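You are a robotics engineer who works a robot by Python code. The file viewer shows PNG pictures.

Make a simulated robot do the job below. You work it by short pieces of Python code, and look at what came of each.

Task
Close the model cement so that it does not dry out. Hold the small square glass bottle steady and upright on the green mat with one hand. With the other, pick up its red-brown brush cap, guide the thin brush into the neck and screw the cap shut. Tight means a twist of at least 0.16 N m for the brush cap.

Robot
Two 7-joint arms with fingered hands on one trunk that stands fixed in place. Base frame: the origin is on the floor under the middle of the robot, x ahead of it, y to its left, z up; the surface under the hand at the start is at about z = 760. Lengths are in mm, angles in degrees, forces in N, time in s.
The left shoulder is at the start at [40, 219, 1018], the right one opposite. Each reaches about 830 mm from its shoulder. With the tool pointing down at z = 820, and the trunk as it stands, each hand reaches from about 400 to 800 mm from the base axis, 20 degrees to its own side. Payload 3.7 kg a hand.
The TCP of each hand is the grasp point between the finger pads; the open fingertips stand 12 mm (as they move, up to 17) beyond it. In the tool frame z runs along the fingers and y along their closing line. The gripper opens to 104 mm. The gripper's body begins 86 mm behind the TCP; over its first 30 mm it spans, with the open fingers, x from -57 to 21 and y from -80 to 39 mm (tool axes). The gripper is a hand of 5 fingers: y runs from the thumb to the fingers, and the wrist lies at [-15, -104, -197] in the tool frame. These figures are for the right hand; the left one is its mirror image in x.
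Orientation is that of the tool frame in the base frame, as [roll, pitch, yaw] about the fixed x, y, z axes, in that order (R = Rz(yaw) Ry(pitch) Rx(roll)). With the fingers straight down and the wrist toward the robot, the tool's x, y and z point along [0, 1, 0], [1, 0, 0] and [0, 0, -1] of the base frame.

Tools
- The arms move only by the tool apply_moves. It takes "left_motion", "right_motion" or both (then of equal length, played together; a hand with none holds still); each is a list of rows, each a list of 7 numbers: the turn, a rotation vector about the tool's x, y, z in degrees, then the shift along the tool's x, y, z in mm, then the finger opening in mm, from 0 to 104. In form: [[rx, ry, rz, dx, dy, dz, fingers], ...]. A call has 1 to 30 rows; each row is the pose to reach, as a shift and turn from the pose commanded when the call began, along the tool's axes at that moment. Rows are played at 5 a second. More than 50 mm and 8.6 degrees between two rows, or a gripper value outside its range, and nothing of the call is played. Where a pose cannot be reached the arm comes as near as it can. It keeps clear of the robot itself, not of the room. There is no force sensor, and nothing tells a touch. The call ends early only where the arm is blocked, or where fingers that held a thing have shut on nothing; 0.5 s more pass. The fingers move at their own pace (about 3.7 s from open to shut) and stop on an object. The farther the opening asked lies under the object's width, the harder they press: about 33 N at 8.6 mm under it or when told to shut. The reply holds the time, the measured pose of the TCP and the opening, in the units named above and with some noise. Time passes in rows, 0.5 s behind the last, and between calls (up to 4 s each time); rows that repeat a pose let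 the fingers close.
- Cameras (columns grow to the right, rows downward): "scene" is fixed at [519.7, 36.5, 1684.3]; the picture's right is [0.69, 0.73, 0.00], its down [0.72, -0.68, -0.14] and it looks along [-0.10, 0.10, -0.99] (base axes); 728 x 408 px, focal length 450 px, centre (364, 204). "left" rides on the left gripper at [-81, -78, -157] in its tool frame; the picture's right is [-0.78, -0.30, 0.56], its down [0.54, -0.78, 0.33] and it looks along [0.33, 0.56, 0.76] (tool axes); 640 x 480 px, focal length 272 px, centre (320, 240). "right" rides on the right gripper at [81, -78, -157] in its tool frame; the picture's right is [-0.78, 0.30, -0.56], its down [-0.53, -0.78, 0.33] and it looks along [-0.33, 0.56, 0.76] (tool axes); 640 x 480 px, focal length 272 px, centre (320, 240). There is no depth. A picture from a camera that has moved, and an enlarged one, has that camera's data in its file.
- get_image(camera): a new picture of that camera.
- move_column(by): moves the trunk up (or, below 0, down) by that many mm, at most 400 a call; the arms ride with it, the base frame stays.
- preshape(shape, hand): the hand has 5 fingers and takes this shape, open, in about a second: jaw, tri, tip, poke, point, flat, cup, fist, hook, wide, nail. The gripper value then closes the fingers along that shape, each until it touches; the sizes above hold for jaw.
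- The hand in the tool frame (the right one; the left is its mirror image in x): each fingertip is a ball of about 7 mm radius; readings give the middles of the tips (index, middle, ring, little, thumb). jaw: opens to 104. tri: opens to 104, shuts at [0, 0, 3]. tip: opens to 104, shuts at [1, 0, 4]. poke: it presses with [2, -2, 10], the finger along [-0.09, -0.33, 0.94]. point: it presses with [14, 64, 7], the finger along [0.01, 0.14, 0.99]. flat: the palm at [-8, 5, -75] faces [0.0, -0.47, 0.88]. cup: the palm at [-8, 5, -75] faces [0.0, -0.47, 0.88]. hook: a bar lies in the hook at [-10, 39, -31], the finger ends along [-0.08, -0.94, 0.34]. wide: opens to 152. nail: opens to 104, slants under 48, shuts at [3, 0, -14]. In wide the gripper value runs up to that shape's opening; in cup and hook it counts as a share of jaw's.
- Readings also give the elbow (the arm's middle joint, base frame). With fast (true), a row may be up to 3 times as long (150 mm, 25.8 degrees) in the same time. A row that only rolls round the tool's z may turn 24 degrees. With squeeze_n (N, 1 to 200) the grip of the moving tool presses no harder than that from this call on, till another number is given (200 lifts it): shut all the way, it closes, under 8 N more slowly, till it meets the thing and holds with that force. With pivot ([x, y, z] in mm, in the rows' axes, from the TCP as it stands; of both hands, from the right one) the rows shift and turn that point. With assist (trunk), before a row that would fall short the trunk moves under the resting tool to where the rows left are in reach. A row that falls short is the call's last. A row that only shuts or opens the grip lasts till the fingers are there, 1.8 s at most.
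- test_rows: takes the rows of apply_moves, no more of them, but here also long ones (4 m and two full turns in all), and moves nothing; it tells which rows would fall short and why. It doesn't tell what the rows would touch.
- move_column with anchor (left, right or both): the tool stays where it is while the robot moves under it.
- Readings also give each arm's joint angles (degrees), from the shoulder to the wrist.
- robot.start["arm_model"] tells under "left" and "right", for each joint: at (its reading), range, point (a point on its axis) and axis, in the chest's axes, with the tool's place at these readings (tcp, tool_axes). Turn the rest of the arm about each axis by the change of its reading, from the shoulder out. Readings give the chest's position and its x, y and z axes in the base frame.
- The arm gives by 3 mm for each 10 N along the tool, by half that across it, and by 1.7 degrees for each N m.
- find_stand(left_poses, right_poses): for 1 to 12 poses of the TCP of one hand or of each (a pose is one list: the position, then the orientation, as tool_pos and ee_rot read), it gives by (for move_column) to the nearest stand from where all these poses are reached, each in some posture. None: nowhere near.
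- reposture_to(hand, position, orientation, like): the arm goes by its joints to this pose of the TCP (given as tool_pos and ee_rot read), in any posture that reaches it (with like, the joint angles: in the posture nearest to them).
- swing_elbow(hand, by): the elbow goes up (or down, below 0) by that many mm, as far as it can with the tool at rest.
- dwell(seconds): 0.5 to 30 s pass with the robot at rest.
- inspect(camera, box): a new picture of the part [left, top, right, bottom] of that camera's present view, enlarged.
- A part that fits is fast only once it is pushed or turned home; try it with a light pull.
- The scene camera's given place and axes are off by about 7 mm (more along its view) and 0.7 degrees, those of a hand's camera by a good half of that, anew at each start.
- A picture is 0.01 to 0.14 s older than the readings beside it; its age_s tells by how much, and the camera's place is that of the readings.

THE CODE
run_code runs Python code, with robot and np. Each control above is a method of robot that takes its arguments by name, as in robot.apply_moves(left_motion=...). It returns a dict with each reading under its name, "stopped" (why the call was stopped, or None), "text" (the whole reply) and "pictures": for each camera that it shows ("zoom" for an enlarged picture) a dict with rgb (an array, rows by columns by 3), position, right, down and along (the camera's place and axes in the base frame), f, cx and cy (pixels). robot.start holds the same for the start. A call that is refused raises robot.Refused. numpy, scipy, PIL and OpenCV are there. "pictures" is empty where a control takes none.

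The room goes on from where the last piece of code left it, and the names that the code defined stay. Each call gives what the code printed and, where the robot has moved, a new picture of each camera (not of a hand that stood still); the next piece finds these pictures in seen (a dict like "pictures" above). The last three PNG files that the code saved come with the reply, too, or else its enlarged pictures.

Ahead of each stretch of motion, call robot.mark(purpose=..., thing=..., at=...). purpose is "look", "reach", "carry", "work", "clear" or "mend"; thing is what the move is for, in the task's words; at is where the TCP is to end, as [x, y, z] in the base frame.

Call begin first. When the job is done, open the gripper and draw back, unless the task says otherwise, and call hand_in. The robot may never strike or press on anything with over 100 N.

Request:
begin()

```text
The code runs in /workdir/runs/start0.
time: 0.0
left_tool_pos: [440.0, 393.9, 990.8]
left_ee_rot: [-179.9, 0.1, 90.1]
left_finger_gap: 103.5
left_shape: jaw
left_fingertips: [[-6.2, 57.9, 3.1], [10.3, 58.8, 4.4], [28.6, 59.8, -0.2], [43.4, 56.9, -18.9], [-0.5, -59.0, 2.3]]
left_joint angles: [60.5, 65.6, -14.8, 108.6, 71.5, -106.5, 24.0]
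left_elbow: [169.1, 507.6, 969.8]
right_tool_pos: [555.3, -112.6, 1066.4]
right_ee_rot: [180.0, 0.2, 89.9]
right_finger_gap: 103.8
right_shape: jaw
right_fingertips: [[5.2, 58.1, 3.7], [-11.5, 59.6, 4.2], [-27.8, 58.6, 0.1], [-43.5, 57.6, -18.9], [0.4, -58.7, 2.1]]
right_joint angles: [107.2, 26.2, -68.2, 82.5, -109.5, 99.8, -128.8]
right_elbow: [317.2, -343.4, 1110.2]
trunk travel left (down, up): [-255.0, 216.0]
chest position: [1.8, 1.5, 1018.0]
chest axes: [[1.0, -0.0002, -0.0015], [0.0002, 1.0, -0.0013], [0.0015, 0.0013, 1.0]]
at 0 s; pictures: scene, right, left
```

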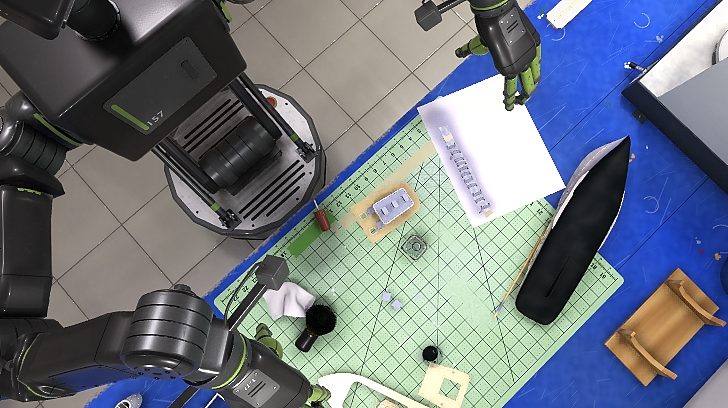

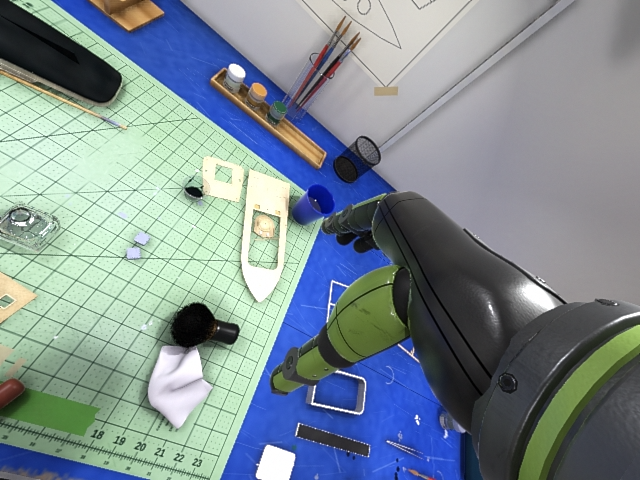

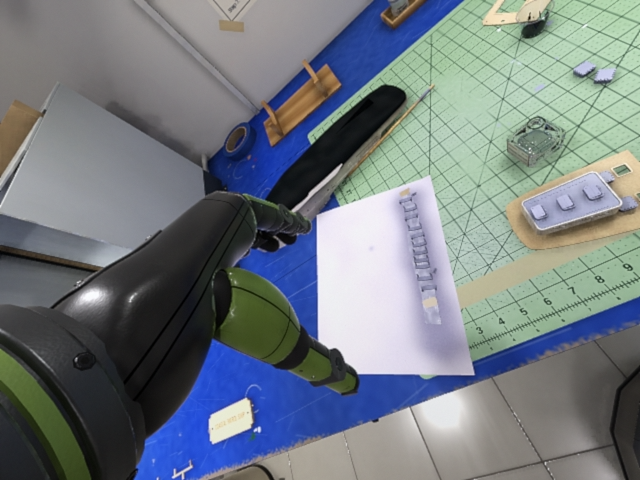

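```python
import json
from PIL import Image
s=robot.start
print(s.keys())
print(s['arm_model'])
for k,p in s['pictures'].items():
    print(k,{a:b for a,b in p.items() if a!='rgb'})
z1=robot.inspect(camera='scene',box=[280,180,360,260])
z2=robot.inspect(camera='scene',box=[375,205,455,285])
for i,z in enumerate([z1,z2]):
    p=z['pictures']['zoom']; print({a:b for a,b in p.items() if a!='rgb'},p['rgb'].shape)
    Image.fromarray(p['rgb']).save(f'z{i}.png')
print(z1['text'])
```

```text
dict_keys(['stopped', 'text', 'time', 'left_tool_pos', 'left_ee_rot', 'left_finger_gap', 'left_shape', 'left_fingertips', 'left_joint angles', 'left_elbow', 'right_tool_pos', 'right_ee_rot', 'right_finger_gap', 'right_shape', 'right_fingertips', 'right_joint angles', 'right_elbow', 'trunk travel left (down, up)', 'chest position', 'chest axes', 'pictures', 'arm_model'])
{'left': {'at': [60.46, 65.6, -14.77, 108.65, 71.5, -106.47, 24.05], 'range': [[-66.0, 170.0], [-23.0, 147.0], [-147.0, 147.0], [2.0, 144.0], [-164.0, 164.0], [-115.0, 115.0], [-172.0, 172.0]], 'point': [[38.5, 149.3, 0.8], [38.5, 217.8, 0.9], [72.7, 304.5, -18.3], [166.1, 504.7, -48.6], [226.6, 484.5, 22.9], [331.6, 406.5, 173.0], [364.8, 406.5, 129.1]], 'axis': [[0.0, -1.0, -0.0013], [0.4918, -0.0011, 0.8707], [-0.3597, -0.911, 0.202], [0.6413, -0.3986, -0.6556], [-0.5272, 0.3919, -0.754], [-0.3252, -0.9128, -0.2472], [-0.6034, -0.001, 0.7975]], 'slides': [False, False, False, False, False, False, False], 'tcp': [436.4, 391.7, -24.1], 'tool_axes': [[0.0002, 1.0, 0.0014], [1.0, -0.0002, 0.002], [0.002, 0.0014, -1.0]]}, 'right': {'at': [107.24, 26.19, -68.16, 82.46, -109.49, 99.77, -128.79], 'range': [[-66.0, 170.0], [-23.0, 147.0], [-147.0, 147.0], [2.0, 144.0], [-164.0, 164.0], [-115.0, 115.0], [-172.0, 172.0]], 'point':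 [[38.5, -151.9, 0.5], [38.5, -220.5, 0.4], [120.0, -262.5, 25.7], [315.8, -343.9, 94.5], [368.6, -283.0, 146.2], [446.3, -130.2, 247.6], [479.5, -130.2, 203.7]], 'axis': [[0.0, -1.0, -0.0013], [0.2978, 0.0012, -0.9546], [0.8566, -0.4417, 0.2666], [-0.4332, -0.3349, 0.8368], [0.3903, 0.7671, 0.5091], [-0.6213, 0.6275, -0.4692], [0.6033, 0.001, -0.7975]], 'slides': [False, False, False, False, False, False, False], 'tcp': [551.1, -115.0, 50.6], 'tool_axes': [[0.0005, 1.0, 0.0016], [1.0, -0.0005, 0.0019], [0.0019, 0.0016, -1.0]]}}
scene {'position': array([ 519.7,   36.5, 1684.3]), 'right': array([0.6865, 0.7272, 0.    ]), 'down': array([ 0.7197, -0.6795, -0.1425]), 'along': array([-0.1036,  0.0978, -0.9898]), 'f': 450.0, 'cx': 364.0, 'cy': 204.0, 'age_s': 0.108}
right {'position': array([ 476. ,  -31.1, 1223.3]), 'right': array([ 0.2947, -0.7774,  0.5558]), 'down': array([-0.7783, -0.5327, -0.3323]), 'along': array([ 0.5544, -0.3346, -0.762 ]), 'f': 271.8, 'cx': 320.0, 'cy': 240.0, 'age_s': 0.039}
left {'position': array([ 360.6,  312.8, 1147.8]), 'right': array([-0.2985, -0.7761, -0.5554]), 'down': array([-0.776 ,  0.5361, -0.3322]), 'along': array([ 0.5556,  0.3319, -0.7623]), 'f': 271.8, 'cx': 320.0, 'cy': 240.0, 'age_s': 0.048}
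{'position': array([ 519.7,   36.5, 1684.3]), 'right': array([0.6865, 0.7272, 0.    ]), 'down': array([ 0.7197, -0.6795, -0.1425]), 'along': array([-0.1036,  0.0978, -0.9898]), 'f': 2295.1, 'cx': 588.4, 'cy': 122.4, 'age_s': 0.108} (408, 728, 3)
{'position': array([ 519.7,   36.5, 1684.3]), 'right': array([0.6865, 0.7272, 0.    ]), 'down': array([ 0.7197, -0.6795, -0.1425]), 'along': array([-0.1036,  0.0978, -0.9898]), 'f': 2295.1, 'cx': 103.9, 'cy': -5.1, 'age_s': 0.108} (408, 728, 3)
5.10 times; it has an f, cx and cy of its own
at 0 s; pictures: z0.png, z1.png
```

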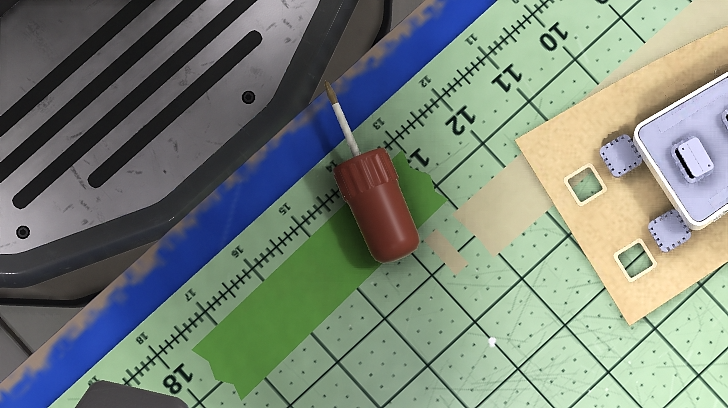

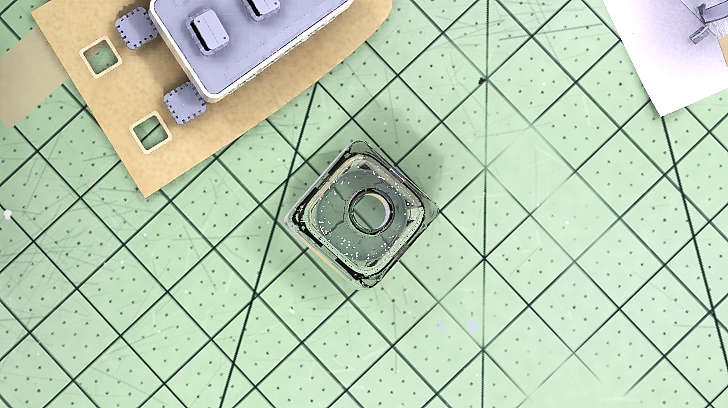

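```python
def ray(p,u,v):
    d=np.array(p['along'])+np.array(p['right'])*(u-p['cx'])/p['f']+np.array(p['down'])*(v-p['cy'])/p['f']
    return np.array(p['position'],float),d/np.linalg.norm(d)
def onz(p,u,v,z):
    o,d=ray(p,u,v); return o+d*(z-o[2])/d[2]
def proj(p,X):
    d=np.array(X,float)-p['position']
    zz=d@p['along']
    return np.stack([p['cx']+p['f']*(d@p['right'])/zz,p['cy']+p['f']*(d@p['down'])/zz],-1)
def tri(*rs):
    A=np.zeros((3,3));b=np.zeros(3)
    for o,d in rs:
        M=np.eye(3)-np.outer(d,d);A+=M;b+=M@o
    X=np.linalg.solve(A,b)
    return X,[float(np.linalg.norm(np.cross(X-o,d))) for o,d in rs]
def zoom(cam,box,name):
    z=robot.inspect(camera=cam,box=[int(b) for b in box]); p=z['pictures']['zoom']
    Image.fromarray(p['rgb']).save(name+'.png'); return p
S_cap=z1['pictures']['zoom'];S_bot=z2['pictures']['zoom']
L_bot=zoom('left',[490,105,583,175],'Lb')
R_bot=zoom('right',[0,190,93,260],'Rb')
R_cap=zoom('right',[0,360,93,430],'Rc')
np.set_printoptions(precision=2,suppress=True)
for n,(u,v) in dict(tip=(326,81),base=(360,156),top=(398,257)).items():
    print(n,onz(S_cap,u,v,772))
print(onz(S_bot,370,211,800),onz(S_bot,360,215,770))
```

```text
tip [339.44  61.37 772.  ]
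base [371.27  50.74 772.  ]
top [411.54  34.33 772.  ]
[558.27 140.63 800.  ] [557.99 140.17 770.  ]
at 0 s; pictures: Lb.png, Rb.png, Rc.png
```

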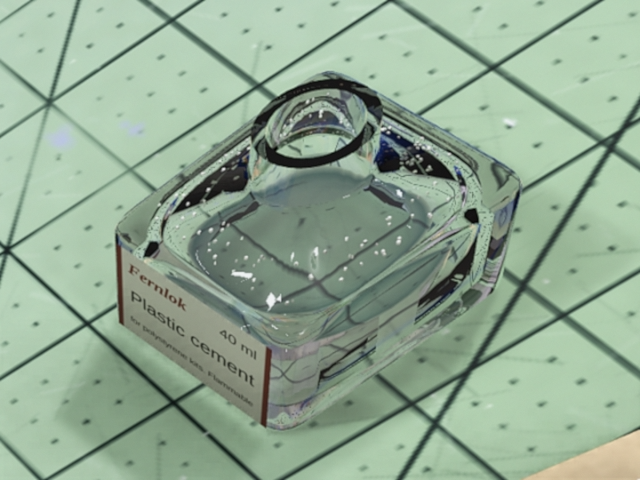

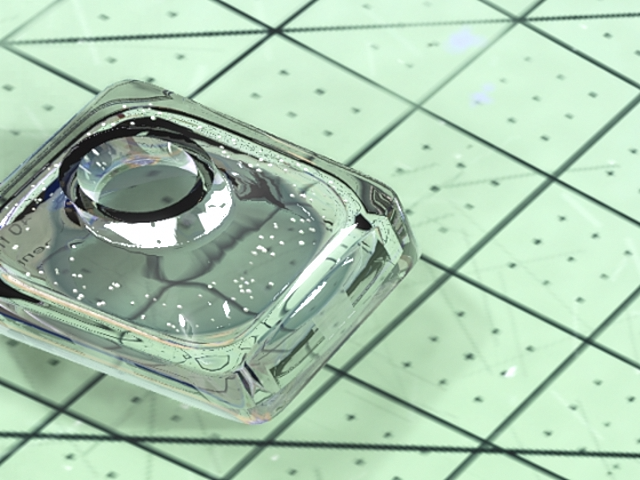

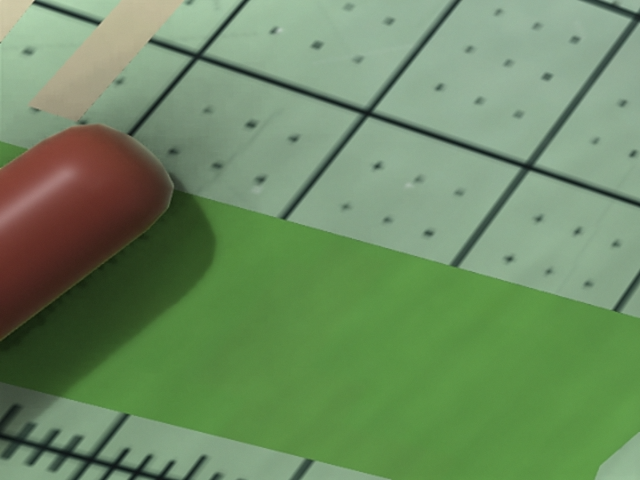

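```python
print('neck',tri(ray(S_bot,370,211),ray(L_bot,317,123),ray(R_bot,138,175)))
print('neck LR',tri(ray(L_bot,317,123),ray(R_bot,138,175)))
print('blob1',tri(ray(S_bot,472,326),ray(L_bot,62,138),ray(R_bot,462,41)))
print('blob2',tri(ray(S_bot,441,328),ray(L_bot,134,129),ray(R_bot,483,96)))
print('blob3',tri(ray(S_bot,292,311),ray(L_bot,510,123),ray(R_bot,511,372)))
for n,(u,v) in dict(a=(121,323),b=(268,428),c=(497,288)).items(): print(n,onz(L_bot,u,v,762))
for n,(u,v) in dict(a=(357,138),b=(441,208),c=(369,292),d=(282,222)).items(): print(n,onz(S_bot,u,v,785))
S_all=zoom('scene',[230,100,600,400],'Sall')
L_all=zoom('left',[400,20,640,260],'Lall')
S_b2=zoom('scene',[390,225,440,268],'Sb2')
```

```text
neck (array([564.72, 144.05, 809.85]), [8.223339883242936, 5.790298747304816, 3.2207501916981705])
neck LR (array([569.74, 146.46, 806.15]), [0.9559544446196439, 0.9559544446195528])
blob1 (array([627.13, 148.3 , 759.19]), [8.163680255332315, 6.2833930207801805, 2.7960028260581535])
blob2 (array([619.37, 138.71, 758.5 ]), [8.180795364322163, 6.1295269204990115, 2.918611900790117])
blob3 (array([574.19, 100.04, 756.95]), [8.451195448310164, 5.713746415992446, 3.2599909321244867])
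a [583.85 172.78 762.  ]
b [547.59 169.86 762.  ]
c [547.81 129.53 762.  ]
a [534.99 158.63 785.  ]
b [577.13 163.38 785.  ]
c [581.12 120.2  785.  ]
d [538.41 114.43 785.  ]
at 0 s; pictures: Sall.png, Lall.png, Sb2.png
```

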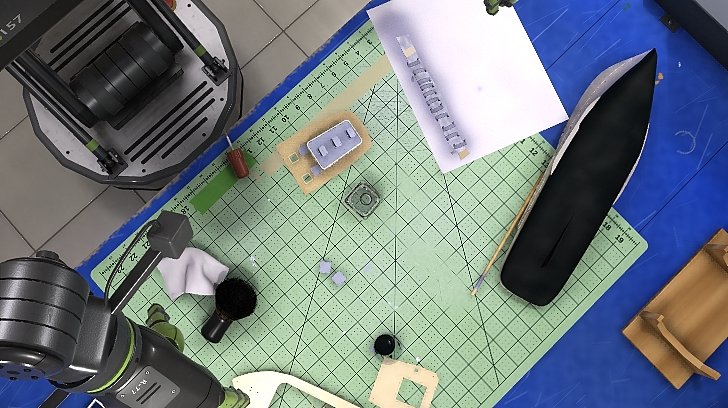

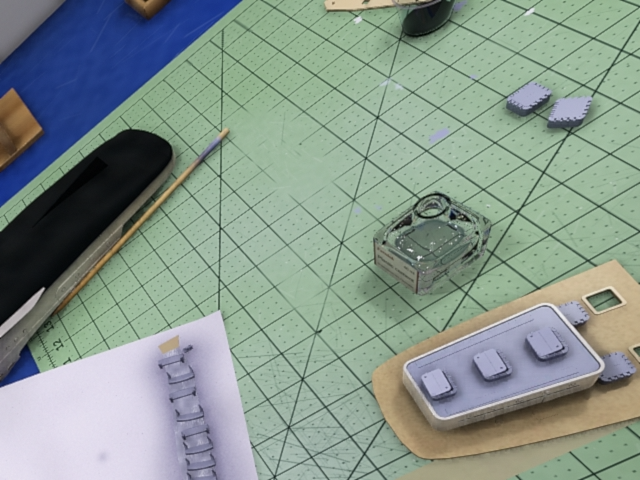

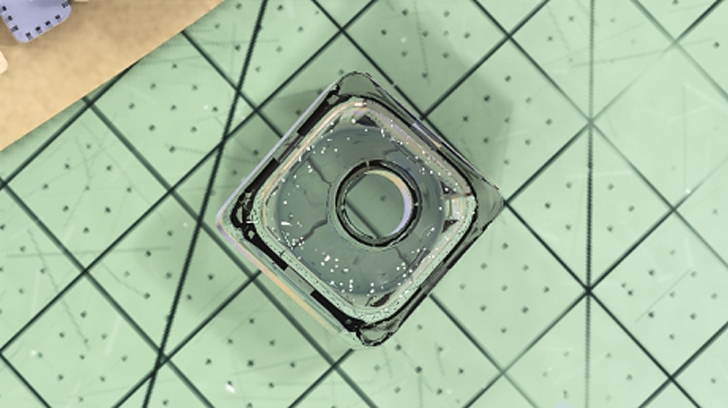

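```python
import cv2
from scipy.spatial.transform import Rotation as Rot
from scipy.optimize import least_squares
def ortho(p,x0,x1,y0,y1,z=761,res=0.5):
    # image: up = +x, left = +y
    xs=np.arange(x1,x0,-res);ys=np.arange(y1,y0,-res)
    X,Y=np.meshgrid(xs,ys,indexing='ij')
    uv=proj(p,np.stack([X,Y,np.full_like(X,z)],-1)).astype(np.float32)
    return cv2.remap(p['rgb'],uv[...,0],uv[...,1],cv2.INTER_CUBIC)
R_all=zoom('right',[0,100,400,400],'Rall')
ims=[ortho(p,340,760,-100,300,res=0.7) for p in (S_all,L_all,R_all)]
Image.fromarray(np.hstack(ims)).save('o.png')
g=robot.get_image(camera='left');print(g.keys(),g['text'])
for i in range(3):
    p=robot.get_image(camera='left')['pictures']['left'];print(p['position'],p['along'].tolist())
```

```text
dict_keys(['stopped', 'text', 'taken', 'pictures']) taken
[ 360.6  312.8 1147.8] [0.5556, 0.3319, -0.7623]
[ 360.6  312.8 1147.8] [0.5556, 0.3319, -0.7623]
[ 360.6  312.8 1147.8] [0.5556, 0.3319, -0.7623]
at 0 s; pictures: Rall.png, o.png
```

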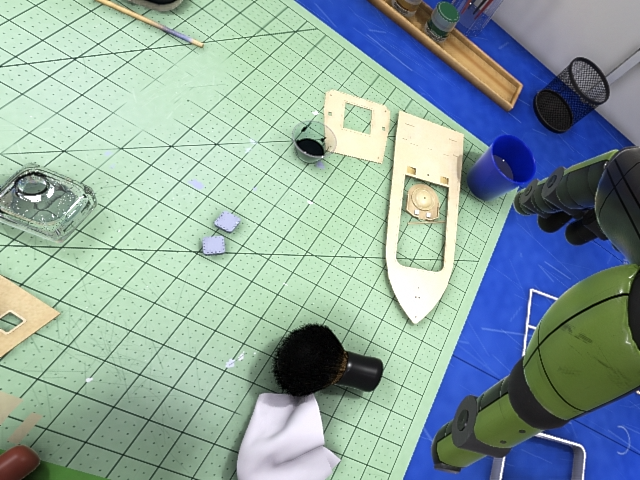

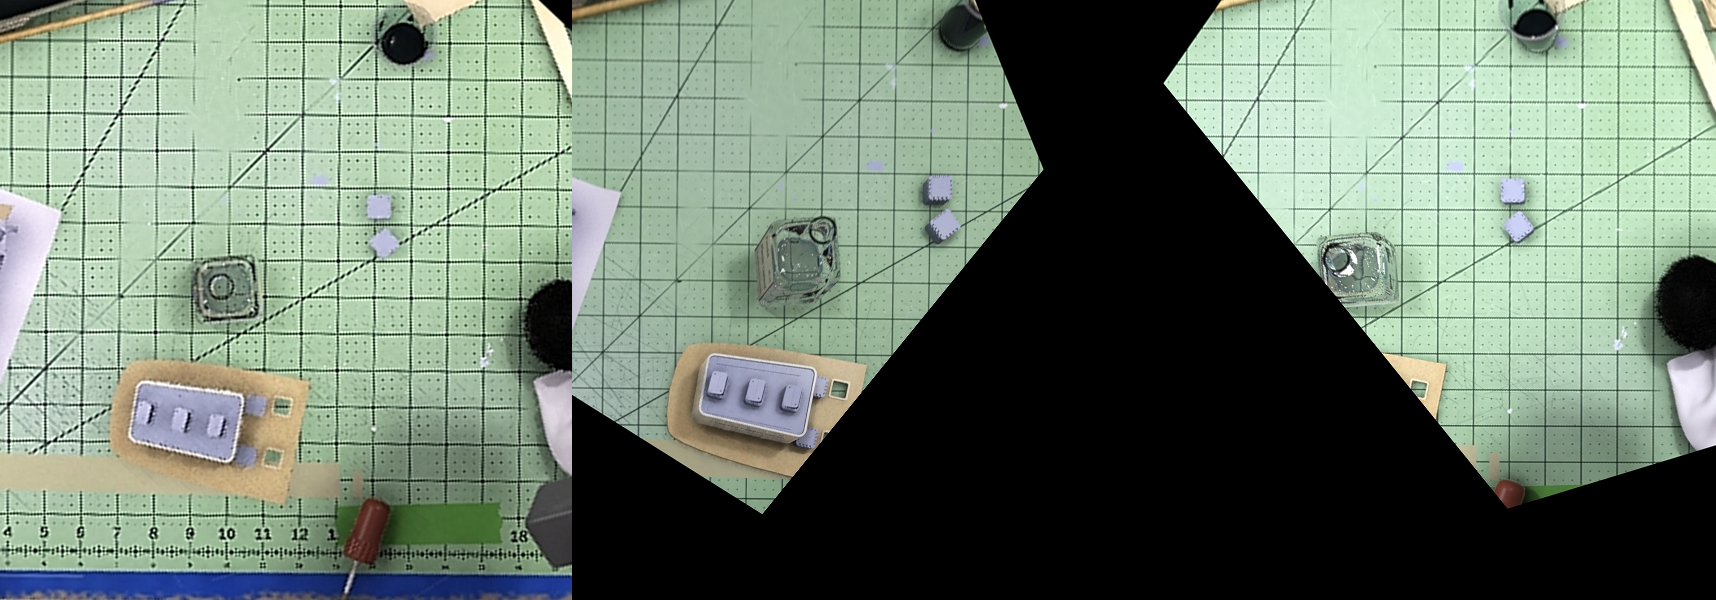

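```python
from scipy.ndimage import map_coordinates,gaussian_filter1d
PITCH=25.4
def prof(p):
    o=ortho(p,560,740,-20,120,res=0.25).astype(float)[...,1]
    xs=np.arange(740,560,-.25);ys=np.arange(120,-20,-.25)
    px=np.median(o,1);py=np.median(o,0)
    from scipy.signal import find_peaks
    a=find_peaks(-px,distance=80,prominence=15)[0];b=find_peaks(-py,distance=80,prominence=15)[0]
    print(xs[a],ys[b])
for p in (S_all,L_all,R_all): prof(p)
```

```text
[730.75 705.   679.25 654.25 628.5  603.   577.5 ] [114.    88.25  62.75  37.25  12.   -13.75]
[714.5  689.   663.5  637.75 613.25 587.25 562.  ] [99.25 74.5  48.5  24.5  -1.5 ]
[739.5  714.   689.   663.75 638.5  613.5  588.25 563.  ] [119.5   94.25  69.25  44.    18.75  -6.5 ]
at 0 s; pictures: none, as the robot has not moved
```

```python
X0,Y0,Z0=588.0,97.0,760.0
def camR(p):
    R=np.stack([p['right'],p['down'],p['along']],1).astype(float)
    U,_,V=np.linalg.svd(R);return U@V
def withpose(p,R,t):
    q=dict(p);q['position']=np.array(t,float);q['right'],q['down'],q['along']=R[:,0].copy(),R[:,1].copy(),R[:,2].copy();return q
def gridobs(p,win,xr=(400,800),yr=(-200,330)):
    im=p['rgb'].astype(float);H,W=im.shape[:2]
    pts=[];nrm=[]
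    for i in range(-9,12):
        for j in range(-14,12):
            for fr in (0.14,0.375,0.625,0.86):
                pts.append([X0+i*PITCH,Y0+(j+fr)*PITCH,Z0]);nrm.append([1,0,0])
                pts.append([X0+(i+fr)*PITCH,Y0+j*PITCH,Z0]);nrm.append([0,1,0])
    pts=np.array(pts);nrm=np.array(nrm,float)
    ok=(pts[:,0]>xr[0])&(pts[:,0]<xr[1])&(pts[:,1]>yr[0])&(pts[:,1]<yr[1])&((pts-p['position'])@p['along']>30)
    pts,nrm=pts[ok],nrm[ok]
    uv=proj(p,pts);ok=(uv[:,0]>5)&(uv[:,0]<W-5)&(uv[:,1]>5)&(uv[:,1]<H-5)
    pts,nrm=pts[ok],nrm[ok];tan=nrm[:,[1,0,2]]
    ss=np.arange(-win-2.5,win+2.51,0.1);ts=np.linspace(-1.8,1.8,7)
    P=pts[:,None,None]+nrm[:,None,None]*ss[None,:,None,None]+tan[:,None,None]*ts[None,None,:,None]
    uv=proj(p,P)-0.5
    ch=[map_coordinates(im[...,c],[uv[...,1],uv[...,0]],order=1,mode='nearest').mean(2) for c in range(3)]
    g=gaussian_filter1d(ch[1],3,axis=1)
    k=20
    resp=np.minimum(g[:,:-2*k],g[:,2*k:])-g[:,k:-k]
    resp2=0.5*(g[:,:-2*k]+g[:,2*k:])-g[:,k:-k]
    out=[]
    for n in range(len(pts)):
        m=np.argmax(resp2[n])
        if m<3 or m>resp.shape[1]-4: continue
        a,b=m,m+2*k
        if resp[n,m]<0.12*g[n,a] or abs(g[n,a]-g[n,b])>0.15*g[n,a]: continue
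        if not all(ch[1][n,e]>ch[0][n,e]*1.04 and ch[1][n,e]>ch[2][n,e]*1.03 and ch[2][n,e]>0.65*ch[1][n,e] for e in (a,b)): continue
        X=pts[n]+nrm[n]*ss[m+k]
        out.append(np.r_[proj(p,X),pts[n],nrm[n]])
    return np.array(out)
def gridres(q,ob):
    a=proj(q,ob[:,2:5]);b=proj(q,ob[:,2:5]+ob[:,[6,5,7]])
    t=b-a;t/=np.linalg.norm(t,axis=1)[:,None]
    d=ob[:,:2]-a
    return d[:,0]*t[:,1]-d[:,1]*t[:,0]
def fitgrid(p,shift=(0,0,0),wins=(6,2.5,1.2),verbose=True):
    R0=camR(p);t0=np.array(p['position'],float);x=np.r_[0,0,0,shift].astype(float)
    mk=lambda x:withpose(p,Rot.from_rotvec(x[:3],degrees=True).as_matrix()@R0,t0+x[3:])
    for w in wins:
        ob=gridobs(mk(x),w)
        r=least_squares(lambda x:gridres(mk(x),ob),x,loss='cauchy',f_scale=0.5 if w<3 else 1.5);x=r.x
    q=mk(x);q['ob']=ob;q['nomR']=R0;q['nomt']=t0
    if verbose: print(len(ob),'med res',round(float(np.median(abs(r.fun))),3),'drot',x[:3],'dt',x[3:],'| in cam',R0.T@x[:3],R0.T@x[3:])
    return q
Sq=fitgrid(S_all,(10,9,0));Lq=fitgrid(L_all);Rq=fitgrid(R_all)
Lq0=fitgrid(s['pictures']['left']);Rq0=fitgrid(s['pictures']['right'])
def like(p,q): return withpose(p,camR(q),q['position'])
Sb,Lb,Rb,Sc,Rc,Sb2=like(S_bot,Sq),like(L_bot,Lq),like(R_bot,Rq),like(S_cap,Sq),like(R_cap,Rq),like(S_b2,Sq)
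print('neck',tri(ray(Sb,370,211),ray(Lb,317,123),ray(Rb,138,175)))
print('blob3',tri(ray(Sb,292,311),ray(Lb,510,123),ray(Rb,511,372)))
```

```text
1572 med res 0.07 drot [ 0.3  -0.32  0.48] dt [ 4.82  2.86 -6.08] | in cam [-0.02  0.36 -0.54] [5.39 2.39 5.8 ]
859 med res 0.001 drot [-0.28  0.37  0.56] dt [ 0.15 -3.22  0.7 ] | in cam [-0.52  0.23 -0.46] [ 2.06 -2.08 -1.51]
1304 med res 0.002 drot [-0.11 -0.01  0.26] dt [-0.61  2.39  3.  ] | in cam [ 0.12  0.   -0.26] [-0.37 -1.79 -3.42]
667 med res 0.074 drot [-0.27  0.37  0.56] dt [ 0.17 -3.27  0.77] | in cam [-0.52  0.22 -0.45] [ 2.06 -2.14 -1.57]
1325 med res 0.081 drot [-0.11 -0.02  0.26] dt [-0.64  2.35  2.88] | in cam [ 0.13  0.   -0.25] [-0.42 -1.71 -3.34]
neck (array([566.55, 146.48, 812.24]), [0.35428186038646103, 0.21951277400034458, 0.17917951462367843])
blob3 (array([576.23, 102.72, 759.77]), [0.01224555222805319, 0.09419094834473972, 0.08957766027763468])
at 0 s; pictures: none, as the robot has not moved
```

```python
import inspect as _i
def gridobs(p,win,xr=(400,800),yr=(-200,330)):
    im=p['rgb'].astype(float);H,W=im.shape[:2]
    pts=[];nrm=[]
    for i in range(-9,12):
        for j in range(-14,12):
            for fr in (0.14,0.375,0.625,0.86):
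                pts.append([X0+i*PITCH,Y0+(j+fr)*PITCH,Z0]);nrm.append([1,0,0])
                pts.append([X0+(i+fr)*PITCH,Y0+j*PITCH,Z0]);nrm.append([0,1,0])
    pts=np.array(pts);nrm=np.array(nrm,float)
    ok=(pts[:,0]>xr[0])&(pts[:,0]<xr[1])&(pts[:,1]>yr[0])&(pts[:,1]<yr[1])&((pts-p['position'])@p['along']>30)
    pts,nrm=pts[ok],nrm[ok]
    uv=proj(p,pts);ok=(uv[:,0]>5)&(uv[:,0]<W-5)&(uv[:,1]>5)&(uv[:,1]<H-5)
    pts,nrm=pts[ok],nrm[ok];tan=nrm[:,[1,0,2]]
    ss=np.arange(-win-2.5,win+2.51,0.1);ts=np.linspace(-1.8,1.8,7)
    P=pts[:,None,None]+nrm[:,None,None]*ss[None,:,None,None]+tan[:,None,None]*ts[None,None,:,None]
    uv=proj(p,P)-0.5
    ch=[map_coordinates(im[...,c],[uv[...,1],uv[...,0]],order=1,mode='nearest').mean(2) for c in range(3)]
    g=gaussian_filter1d(ch[1],3,axis=1)
    k=20
    resp=np.minimum(g[:,:-2*k],g[:,2*k:])-g[:,k:-k]
    resp2=0.5*(g[:,:-2*k]+g[:,2*k:])-g[:,k:-k]
    out=[]
    for n in range(len(pts)):
        m=np.argmax(resp2[n])
        if m<3 or m>resp.shape[1]-4: continue
        a,b=m,m+2*k
        if resp[n,m]<0.12*g[n,a] or abs(g[n,a]-g[n,b])>0.15*g[n,a]: continue
        if not all(ch[1][n,e]>ch[0][n,e]*1.04 and ch[1][n,e]>ch[2][n,e]*1.03 and ch[2][n,e]>0.65*ch[1][n,e] for e in (a,b)): continue
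        y0,y1,y2=resp2[n,m-1:m+2];den=y0-2*y1+y2
        off=0.05*(y0-y2)/den if den<0 else 0
        X=pts[n]+nrm[n]*(ss[m+k]+off)
        out.append(np.r_[proj(p,X),pts[n],nrm[n]])
    return np.array(out)
Sq=fitgrid(S_all,(10,9,0));Lq=fitgrid(L_all);Rq=fitgrid(R_all)
Sb,Lb,Rb,Sc,Rc,Sb2=like(S_bot,Sq),like(L_bot,Lq),like(R_bot,Rq),like(S_cap,Sq),like(R_cap,Rq),like(S_b2,Sq)
def circ(c,r,ax=(0,0,1),n=48):
    ax=np.array(ax,float);ax/=np.linalg.norm(ax);a=np.cross(ax,[1,0,0] if abs(ax[0])<.8 else [0,1,0]);a/=np.linalg.norm(a);b=np.cross(ax,a)
    t=np.linspace(0,2*np.pi,n+1)[:,None];return np.array(c)+r*(np.cos(t)*a+np.sin(t)*b)
def draw(p,lines,col=(255,0,0),im=None):
    im=p['rgb'].copy() if im is None else im
    for L in lines:
        uv=((proj(p,np.array(L))-0.5)*16).round().astype(np.int32)
        cv2.polylines(im,[uv],False,col,1,cv2.LINE_AA,4)
    return im
for n,(u,v) in dict(a=(121,323),b=(268,428),c=(497,288)).items(): print(n,onz(Lb,u,v,761))
cs=[onz(Sb2,u,v,790) for u,v in [(352,62),(512,196),(372,357),(210,224)]]
print(np.array(cs),np.mean(cs,0))
def bottle(c,w,yaw,h,hn=52.2,rn=9.3):
    R=Rot.from_euler('z',yaw,degrees=True).as_matrix()
    sq=np.array([[1,1,0],[1,-1,0],[-1,-1,0],[-1,1,0],[1,1,0]])*w/2@R.T+np.r_[c,760]
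    L=[sq,sq+[0,0,h]]+[[q,q+[0,0,h]] for q in sq[:4]]
    L+=[circ(np.r_[c,760+hn],rn),circ(np.r_[c,760+hn],6.8),circ(np.r_[c,760+hn-12],rn)]
    return L
B=bottle([566.5,146.5],44,5,33)
Image.fromarray(np.hstack([draw(Lb,B),draw(Rb,B)])).save('a.png');Image.fromarray(draw(Sb2,B)).save('b.png')
Sc2=like(zoom('scene',[295,194,345,238],'Sc2'),Sq)
```

```text
1572 med res 0.085 drot [ 0.3  -0.32  0.48] dt [ 4.73  2.92 -6.1 ] | in cam [-0.03  0.37 -0.54] [5.37 2.3  5.83]
858 med res 0.031 drot [-0.29  0.37  0.56] dt [ 0.16 -3.21  0.69] | in cam [-0.52  0.24 -0.46] [ 2.06 -2.08 -1.5 ]
1303 med res 0.025 drot [-0.11 -0.01  0.26] dt [-0.61  2.42  2.99] | in cam [ 0.12  0.01 -0.26] [-0.4  -1.8  -3.43]
a [583.4  169.47 761.  ]
b [547.21 166.09 761.  ]
c [547.92 125.55 761.  ]
[[542.91 165.77 790.  ]
 [585.64 170.88 790.  ]
 [589.77 126.6  790.  ]
 [547.17 120.89 790.  ]] [566.37 146.04 790.  ]
at 0 s; pictures: a.png, b.png, Sc2.png
```

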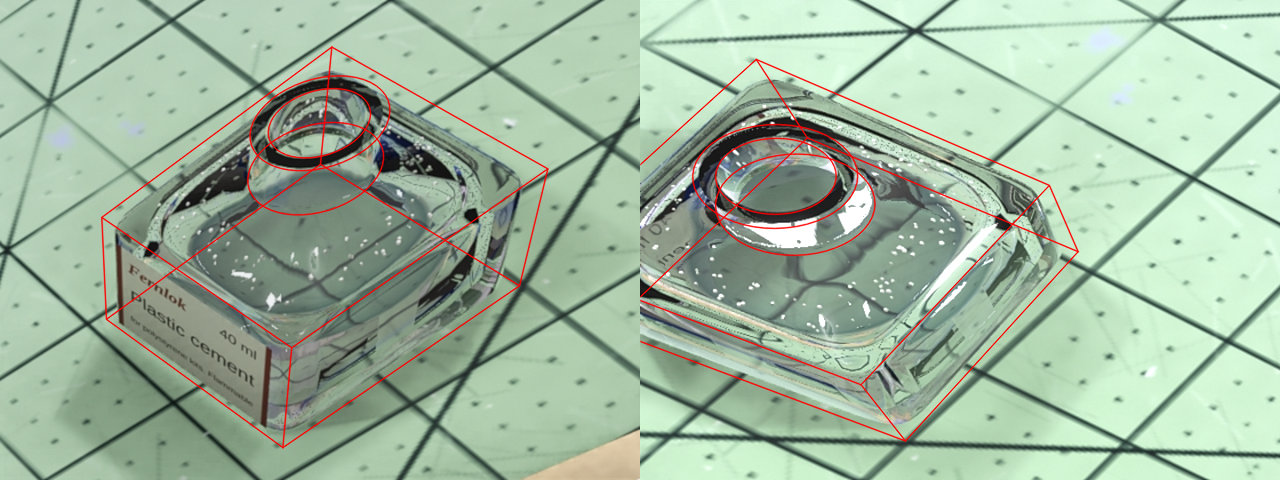

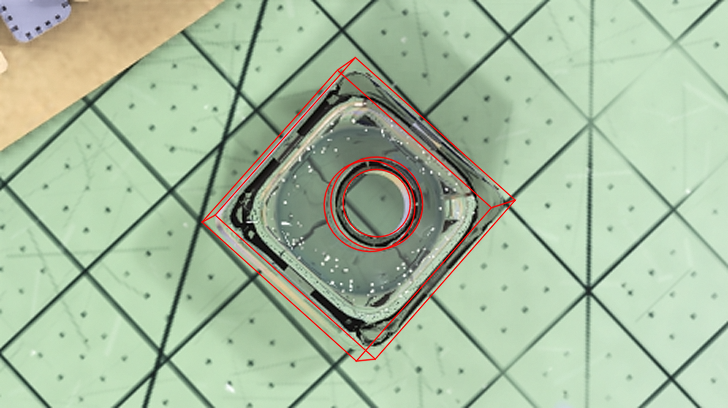

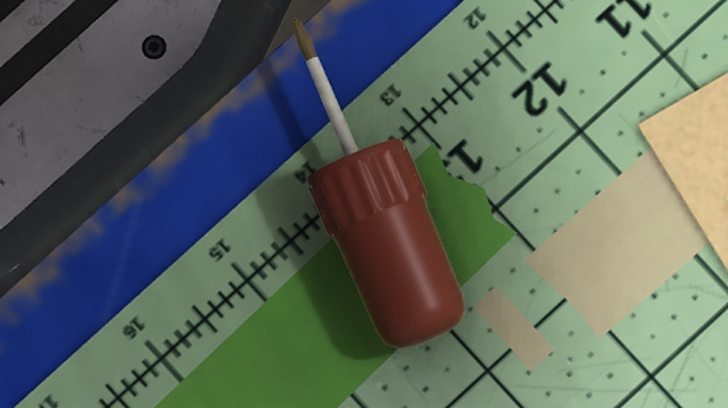

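```python
P={n:onz(Sc2,u,v,771) for n,(u,v) in dict(tip=(294,16),b1=(308,178),b2=(405,140),r1=(331,236),r2=(427,192),t1=(376,326),t2=(461,290),top=(427,341)).items()}
for n in P: print(n,P[n])
d=lambda a,b:np.linalg.norm(P[a]-P[b])
base=(P['b1']+P['b2'])/2
print(d('b1','b2'),d('r1','r2'),d('t1','t2'),np.linalg.norm(P['top']-base),np.linalg.norm(P['tip']-base),base)
ax=P['top']-P['tip'];ax/=np.linalg.norm(ax);print(ax,np.degrees(np.arctan2(ax[1],ax[0])))
ax2=(P['t1']+P['t2'])/2-base;print(np.degrees(np.arctan2(ax2[1],ax2[0])))
# deckhouse
print('deck',tri(ray(Sq,324,151),ray(Lq,547,341)),tri(ray(Sq,351,133),ray(Lq,437,381)))
for u,v in [(403,362),(433,423),(603,368),(555,305)]: print(onz(Lq,u,v,778))
for u,v in [(505,290),(545,305),(548,175),(655,48),(650,150),(600,85)]: print('hull',onz(Sq,u,v,790))
AM=s['arm_model']
def fk(hand,q,chest=np.array([1.8,1.5,1018.]),CA=np.array(s['chest axes']).T):
    m=AM[hand];R=np.eye(3);t=np.zeros(3);pts=[]
    for i in range(7):
        p=np.array(m['point'][i]);a=np.array(m['axis'][i]);a=a/np.linalg.norm(a)
        pts.append(R@p+t)
        Ri=Rot.from_rotvec(a*(q[i]-m['at'][i]),degrees=True).as_matrix()
        t=R@(p-Ri@p)+t;R=R@Ri
    T=R@np.array(m['tcp'])+t;RT=R@np.array(m['tool_axes']).T
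    return CA@T+chest,CA@RT,np.array(pts)@CA.T+chest
for h in ('left','right'): print(fk(h,s[h+'_joint angles']))
```

```text
tip [349.85  67.44 771.  ]
b1 [378.64  45.69 771.  ]
b2 [386.84  66.87 771.  ]
r1 [391.54  40.83 771.  ]
r2 [398.61  62.7  771.  ]
t1 [412.83  34.83 771.  ]
t2 [419.59  53.68 771.  ]
top [422.8   40.77 771.  ]
22.718457655212074 22.98232310236531 20.02836845121159 42.95792730450435 34.729432787885806 [382.74  56.28 771.  ]
[ 0.94 -0.34  0.  ] -20.08338453244026
-19.760712933777196
deck (array([474.41, 152.77, 787.28]), [0.9538076583372674, 0.9538076583371744]) (array([482.78, 200.99, 786.57]), [0.023663377555875168, 0.023663377555878155])
[505.81 203.93 778.  ]
[465.36 214.83 778.  ]
[450.93 141.95 778.  ]
[491.9  132.65 778.  ]
hull [795.11 205.22 790.  ]
hull [848.3  231.96 790.  ]
hull [723.33 368.64 790.  ]
hull [700.43 625.9  790.  ]
hull [800.07 505.58 790.  ]
hull [683.02 523.07 790.  ]
(array([438.24, 393.29, 992.77]), array([[ 0.,  1., -0.],
       [ 1., -0.,  0.],
       [ 0., -0., -1.]]), array([[  40.33,  150.79, 1018.55],
       [  40.34,  219.29, 1018.56],
       [  74.55,  305.96,  999.22],
       [ 167.97,  506.1 ,  968.58],
       [ 228.59,  486.03, 1040.01],
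       [ 333.86,  408.31, 1190.07],
       [ 366.96,  408.26, 1146.1 ]]))
(array([ 552.88, -113.69, 1067.31]), array([[ 0.,  1., -0.],
       [ 1., -0., -0.],
       [-0., -0., -1.]]), array([[  40.27, -150.41, 1018.64],
       [  40.26, -219.01, 1018.63],
       [ 121.8 , -261.01, 1043.8 ],
       [ 317.72, -342.39, 1112.26],
       [ 370.64, -281.37, 1163.71],
       [ 448.56, -128.35, 1264.61],
       [ 481.66, -128.48, 1220.62]]))
at 0 s; pictures: none, as the robot has not moved
```

```python
def RM(e): return Rot.from_euler('xyz',e,degrees=True).as_matrix()
def EU(R): return Rot.from_matrix(R).as_euler('xyz',degrees=True)
def Rz(a): return Rot.from_euler('z',a,degrees=True).as_matrix()
def Ry(a): return Rot.from_euler('y',a,degrees=True).as_matrix()
def Rx(a): return Rot.from_euler('x',a,degrees=True).as_matrix()
RD=np.array([[0,1,0],[1,0,0],[0,0,-1.]])
def ori(psi,tilt=0,roll=0):
    # psi: heading of the closing line; tilt about tool y (+: z leans to +x tool); roll: + lifts the fingers' side
    return Rz(psi)@Ry(-roll)@RD@Ry(tilt)
cmd={h:(np.array(s[h+'_tool_pos']),RD.copy()) for h in ('left','right')}
def rows(h,poses):
    p0,R0=cmd[h]
    return [[*map(float,Rot.from_matrix(R0.T@R).as_rotvec(degrees=True)),*map(float,R0.T@(np.array(p)-p0)),float(g)] for p,R,g in poses]
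def test(**k):
    r=robot.test_rows(**{h+'_motion':rows(h,v) for h,v in k.items()});print(r['text']);return r
BOT=np.array([566.5,146.4])
capax=np.array([np.cos(np.radians(-20)),np.sin(np.radians(-20)),0]);rim=np.array([382.6,55.6,771.3])
G=rim+30*capax
print(ori(70,20),ori(15,-70),ori(5.5,57))
seqA=[([430,200,930],ori(35,10),60),(G+[0,0,70],ori(70,20),50),(G,ori(70,20),50),(G+[0,0,80],ori(70,20),20),([480,130,900],ori(45,-25),20),([*BOT,890],ori(15,-70),20),([*BOT,830],ori(15,-70),20),([*BOT,830],ori(-10,-70),20),([*BOT,830],ori(-35,-70),20),([*BOT,850],ori(10,-35),50),([*BOT,850],ori(60,0),50)]+[([*BOT,828],ori(a,0),20) for a in (100,70,40,10,-20,-50,-80,-110)]
r=test(left=seqA);print(r.keys())
r=test(right=[([560,0,950],ori(3,30),70),([566,90,820],ori(5.5,57),70),([*BOT,780],ori(5.5,57),70)])
```

```text
[[-0.88  0.34 -0.32]
 [ 0.32  0.94  0.12]
 [ 0.34  0.   -0.94]] [[-0.09  0.97  0.24]
 [ 0.33  0.26 -0.91]
 [-0.94  0.   -0.34]] [[-0.05  1.   -0.08]
 [ 0.54  0.1   0.83]
 [ 0.84  0.   -0.54]]
left hand would fall short: row 10, 11, 12, 13, 14, 15, 16, 17 (row 10: joint 3, 7 at its end (1 is at the shoulder); short by 6.0 mm and 14.0 degrees; another posture of the arm reaches the last pose; with assist the robot looks for a place from which the rows are in reach)
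left fingertips at the last pose, as now bent (base frame): [[539.0, 93.0, 826.0], [555.0, 87.0, 825.0], [571.0, 80.0, 829.0], [586.0, 77.0, 848.0], [585.0, 201.0, 827.0]]
dict_keys(['stopped', 'text', 'left hand would fall short', 'left fingertips at the last pose, as now bent (base frame)', 'pictures'])
every row is in reach
right fingertips at the last pose, as now bent (base frame): [[622.0, 157.0, 784.0], [624.0, 149.0, 769.0], [625.0, 136.0, 757.0], [625.0, 112.0, 755.0], [506.0, 142.0, 780.0]]
at 0 s; pictures: scene
```

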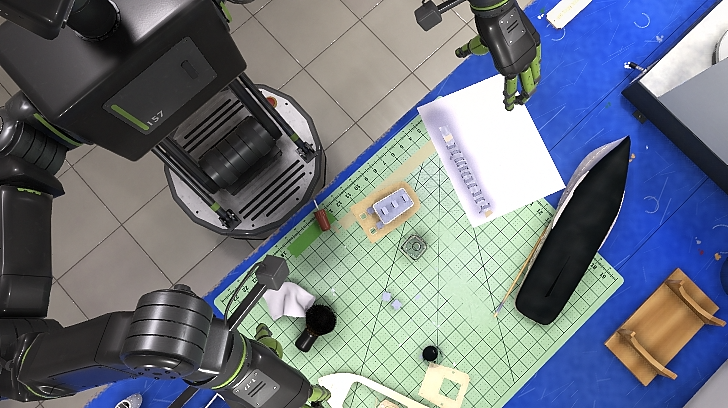

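```python
def swivel(h,pts):
    S,E,W=pts[1],pts[3],pts[5];u=(W-S)/np.linalg.norm(W-S);e=E-S;e=e-u*(e@u)
    up=np.array([0,0,1.])-u*u[2];up/=np.linalg.norm(up);out=np.cross(up,u)*(1 if h=='left' else -1)
    return np.degrees(np.arctan2(e@up,e@out))
def ik(h,p,R,sw,q0,dz=0):
    def f(q):
        T,RT,pts=fk(h,q);T=T+[0,0,dz]
        return np.r_[T-p,3*Rot.from_matrix(R.T@RT).as_rotvec(degrees=True),swivel(h,pts)-sw]
    r=least_squares(f,q0,max_nfev=40);return r.x,np.linalg.norm(r.fun)
def wrap(a): return (np.array(a)+180)%360-180
np.set_printoptions(precision=0,suppress=True,linewidth=200)
q00=np.array(s['left_joint angles']);print(swivel('left',fk('left',q00)[2]))
for sw in (-30,10,45):
    q=q00.copy();print('sw',sw)
    for i,(p,R,g) in enumerate(seqA):
        q2,e=ik('left',np.array(p),R,sw,q)
        if e<1:q=q2
        print(i,q2,round(e,1))
np.set_printoptions(precision=2,suppress=True,linewidth=200)
```

```text
-43.040393772005075
sw -30
0 [  76.   30.  -50.  119.   47. -143.   83.] 0.0
1 [  73.   -1.  -66.   83.   56. -152.  132.] 0.0
2 [  66.   -0.  -70.   82.   50. -145.  130.] 0.0
3 [  74.   -2.  -65.   83.   57. -153.  132.] 0.0
4 [  67.   32.  -52.  125.   36. -120.  112.] 0.0
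5 [ 37.  51. -34. 108.  62. -34.  79.] 0.0
6 [ 30.  48. -34. 104.  62. -27.  71.] 0.0
7 [ 44.  44. -40.  80. 118. -47.  13.] 0.0
8 [ 63.  31. -52.  42. 132. -82. -12.] 0.0
9 [ 55.  45. -45. 105.  55. -66.  68.] 0.0
10 [  74.   15.  -59.   82.   29. -125.   98.] 0.0
11 [  78.    5.  -61.   55.   35. -132.  130.] 0.0
12 [  73.   13.  -61.   76.   29. -126.  107.] 0.0
13 [  69.   21.  -59.   91.   29. -114.   84.] 0.0
14 [ 66.  30. -55.  99.  37. -97.  59.] 0.0
15 [ 64.  36. -52.  97.  53. -81.  28.] 0.0
16 [ 66.  37. -51.  87.  75. -75. -10.] 0.0
17 [ 72.  32. -54.  70.  94. -83. -48.] 0.0
18 [  79.   21.  -58.   46.  100. -100.  -83.] 0.0
sw 10
0 [ 114.   40.  -96.  119.   78. -111.  103.] 0.0
1 [  98.    2.  -97.   83.   94. -125.  142.] 0.0
2 [  91.    2. -102.   82.   89. -119.  143.] 0.0
3 [  99.    2.  -96.   83.   95. -126.  142.] 0.0
4 [108.  41. -99. 125.  60. -92. 137.] 0.0
5 [  91.   63. -106.  108.    7.   -9.  159.] 0.0
6 [  79.   61. -102.  104.  -29.   -9.  189.] 0.0
7 [ 79.  53. -99.  80.  -4.  32. 158.] 0.0
8 [ 79.  34. -98.  42.  -8.  75. 155.] 0.0
9 [ 100.   53. -107.  105. -115.   38.  269.] 0.0
10 [  99.   20.  -99.   82. -113.  104.  298.] 0.0
11 [  95.    8.  -99.   55. -102.  116.  323.] 0.0
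12 [  97.   17. -100.   76. -111.  107.  306.] 0.0
13 [  98.   26. -100.   91. -118.   93.  285.] 0.0
14 [ 100.   36. -102.   99. -120.   73.  260.] 0.0
15 [ 101.   42. -103.   97. -107.   53.  223.] 0.0
16 [ 100.   43. -104.   87.  -77.   47.  170.] 0.0
17 [  98.   36. -102.   70.  -51.   61.  123.] 0.0
18 [  95.   24. -101.   46.  -44.   86.   89.] 0.0
sw 45
0 [ 145.   27. -134.  119.   95.  -80.  105.] 0.0
1 [ 118.   -5. -124.   83.  117. -102.  135.] 0.0
2 [ 111.   -8. -128.   82.  113.  -96.  138.] 0.0
3 [ 119.   -5. -123.   83.  117. -103.  135.] 0.0
4 [ 140.   27. -136.  125.   71.  -63.  151.] 0.0
5 [ 126.   44. -157.  108.  -61.  -28.  249.] 0.0
6 [ 114.   44. -153.  104.  -63.  -32.  246.] 0.0
7 [ 106.   42. -147.   80. -129.  -42.  303.] 0.0
8 [  91.   29. -137.   42. -152.  -77.  322.] 0.0
9 [ 130.   36. -151.  105. -130.   12.  306.] 0.0
10 [ 120.   10. -132.   82.  -86.   81.  302.] 0.0
11 [ 109.    1. -132.   55.  -72.  100.  322.] 0.0
12 [ 116.    8. -132.   76.  -84.   85.  309.] 0.0
13 [ 121.   15. -134.   91.  -96.   68.  293.] 0.0
14 [ 125.   23. -139.   99. -104.   48.  271.] 0.0
15 [ 126.   28. -143.   97.  -90.   27.  229.] 0.0
16 [ 123.   30. -144.   87.  -32.   26.  146.] 0.0
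17 [ 116.   26. -142.   70.  -11.   51.  102.] 0.0
18 [ 107.   17. -138.   46.  -10.   80.   77.] 0.0
at 0 s; pictures: none, as the robot has not moved
```

```python
seqB=[([430,200,930],ori(-55,-12),60),(G+[0,0,70],ori(-110,-25),50),(G,ori(-110,-25),50),(G+[0,0,70],ori(-110,-25),20),([460,130,890],ori(-110,20),20),([*BOT,890],ori(-110,65),20),([*BOT,830],ori(-110,65),20),([*BOT,850],ori(-80,30),50),([*BOT,850],ori(-30,0),50),([*BOT,850],ori(30,0),50)]+[([*BOT,830],ori(a,0),20) for a in (90,60,30,0,-30,-60,-90,-110,-120,-130,-140)]
r=test(left=seqB)
np.set_printoptions(precision=0,suppress=True,linewidth=200)
for sw in (-40,-10,20):
    q=q00.copy();print('sw',sw)
    for i,(p,R,g) in enumerate(seqB):
        q2,e=ik('left',np.array(p),R,sw,q)
        if e<1:q=q2
        print(i,q2,round(e,1),fk('left',q2)[2][3])
np.set_printoptions(precision=2,suppress=True,linewidth=200)
Zl=zoom('scene',[400,0,570,120],'Zl');Zr=zoom('scene',[200,245,350,408],'Zr')
```

```text
every row is in reach
left fingertips at the last pose, as now bent (base frame): [[517.0, 113.0, 828.0], [527.0, 99.0, 827.0], [537.0, 86.0, 831.0], [549.0, 76.0, 850.0], [610.0, 184.0, 829.0]]
sw -40
0 [ 61.  49. -29. 106.  96. -96.  -2.] 0.0 [237. 453. 931.]
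1 [  67.   15.  -49.   75.  104. -110.  -39.] 0.0 [330. 288. 907.]
2 [  60.   15.  -51.   73.   98. -107.  -46.] 0.0 [315. 288. 874.]
3 [  67.   15.  -49.   75.  104. -110.  -39.] 0.0 [330. 288. 907.]
4 [ 61.  39. -36. 103.  96. -92. -61.] 0.0 [271. 408. 909.]
5 [  42.   44.  -27.  103.   91.  -55. -103.] 0.0 [211. 433. 856.]
6 [  34.   42.  -27.  101.   91.  -51. -111.] 0.0 [192. 425. 829.]
7 [ 56.  36. -38. 100.  66. -75. -47.] 0.0 [267. 396. 883.]
8 [ 61.  32. -41.  94.  56. -86.  12.] 0.0 [290. 376. 899.]
9 [  64.   20.  -48.   95.   23. -114.   68.] 0.0 [320. 312. 899.]
10 [  72.    5.  -52.   63.   20. -134.  116.] 0.0 [346. 229. 932.]
11 [  66.   12.  -51.   82.   17. -126.   92.] 0.0 [333. 270. 904.]
12 [  62.   20.  -48.   95.   22. -112.   69.] 0.0 [314. 314. 888.]
13 [ 59.  28. -44.  99.  35. -96.  43.] 0.0 [294. 354. 883.]
14 [ 59.  32. -41.  95.  54. -84.  12.] 0.0 [284. 376. 888.]
15 [ 63.  31. -41.  82.  75. -83. -24.] 0.0 [294. 374. 905.]
16 [ 70.  26. -45.  63.  89. -94. -59.] 0.0 [320. 344. 932.]
17 [  76.   19.  -47.   46.   91. -105.  -82.] 0.0 [340. 308. 958.]
18 [  79.   14.  -48.   37.   90. -110.  -95.] 0.0 [348. 284. 973.]
19 [  83.    9.  -49.   24.   86. -115. -109.] 0.0 [356. 252. 994.]
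20 [  88.    1.  -41.    8.   69. -118. -128.] 3.0 [ 358.  211. 1024.]
sw -10
0 [ 94.  64. -76. 106. 114. -72.  -8.] 0.0 [ 198.  495. 1035.]
1 [ 83.  23. -80.  75. 126. -93. -47.] 0.0 [339. 324. 987.]
2 [ 76.  22. -81.  73. 121. -89. -52.] 0.0 [334. 321. 951.]
3 [ 83.  23. -80.  75. 126. -93. -47.] 0.0 [339. 324. 987.]
4 [ 87.  52. -75. 103. 115. -69. -67.] 0.0 [ 252.  456. 1013.]
5 [  69.   59.  -69.  103.  115.  -31. -111.] 0.0 [209. 483. 962.]
6 [  59.   58.  -66.  101.  117.  -28. -121.] 0.0 [204. 478. 931.]
7 [ 80.  48. -75. 100.  82. -53. -39.] 0.0 [263. 444. 986.]
8 [ 84.  43. -76.  94.  73. -65.  22.] 0.0 [285. 422. 998.]
9 [  85.   30.  -78.   95.   49. -101.   87.] 0.0 [325. 359. 998.]
10 [  86.   11.  -80.   63.   55. -124.  132.] 0.0 [355. 258. 998.]
11 [  84.   20.  -80.   82.   49. -114.  111.] 0.0 [344. 309. 991.]
12 [ 83.  30. -79.  95.  47. -99.  88.] 0.0 [324. 359. 987.]
13 [ 82.  39. -77.  99.  53. -80.  60.] 0.0 [299. 402. 985.]
14 [ 81.  43. -76.  95.  71. -64.  23.] 0.0 [283. 422. 987.]
15 [ 83.  41. -77.  82.  97. -63. -23.] 0.0 [290. 414. 991.]
16 [ 85.  33. -78.  63. 115. -78. -63.] 0.0 [317. 375. 999.]
17 [ 87.  24. -79.  46. 118. -93. -86.] 0.0 [ 338.  330. 1005.]
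18 [  88.   18.  -79.   37.  118. -101.  -97.] 0.0 [ 348.  301. 1010.]
19 [  89.   11.  -80.   24.  115. -109. -111.] 0.0 [ 355.  262. 1015.]
20 [  90.    2.  -73.    8.  102. -116. -127.] 3.0 [ 358.  211. 1024.]
sw 20
0 [ 140.   57. -136.  106.  140.  -52.  -25.] 0.0 [ 171.  477. 1150.]
1 [ 102.   21. -111.   75.  150.  -80.  -61.] 0.0 [ 338.  317. 1074.]
2 [  95.   20. -113.   73.  146.  -76.  -65.] 0.0 [ 344.  311. 1035.]
3 [ 102.   21. -111.   75.  150.  -80.  -61.] 0.0 [ 338.  317. 1074.]
4 [ 122.   48. -122.  103.  142.  -50.  -85.] 0.0 [ 235.  445. 1129.]
5 [ 112.   56. -125.  103.  182.  -17. -164.] 0.0 [ 220.  475. 1079.]
6 [ 100.   56. -122.  101.  192.  -16. -181.] 0.0 [ 230.  473. 1043.]
7 [ 112.   46. -119.  100.  281.   29. -220.] 0.0 [ 261.  434. 1099.]
8 [ 112.   41. -117.   94.  270.   43. -154.] 0.0 [ 277.  412. 1106.]
9 [ 109.   28. -111.   95.  249.   81.  -81.] 0.0 [ 316.  351. 1106.]
10 [ 101.    9. -109.   63.  264.  109.  -42.] 0.0 [ 352.  253. 1072.]
11 [ 104.   18. -110.   82.  254.   97.  -59.] 0.0 [ 340.  301. 1086.]
12 [ 107.   28. -112.   95.  246.   80.  -79.] 0.0 [ 319.  351. 1095.]
13 [ 109.   36. -115.   99.  247.   59. -107.] 0.0 [ 295.  392. 1098.]
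14 [ 110.   41. -117.   95.  267.   41. -152.] 0.0 [ 281.  413. 1095.]
15 [ 107.   39. -116.   82.  305.   44. -212.] 0.0 [ 289.  405. 1086.]
16 [ 102.   31. -114.   63.  323.   66. -253.] 0.0 [ 316.  368. 1071.]
17 [  99.   23. -112.   46.  326.   84. -274.] 0.0 [ 337.  325. 1058.]
18 [  97.   18. -111.   37.  325.   93. -284.] 0.0 [ 347.  297. 1050.]
19 [  95.   11. -110.   24.  323.  103. -295.] 0.0 [ 355.  260. 1038.]
20 [  92.    2. -114.    8.  322.  114. -309.] 3.0 [ 358.  211. 1024.]
at 0 s; pictures: scene, Zl.png, Zr.png
```

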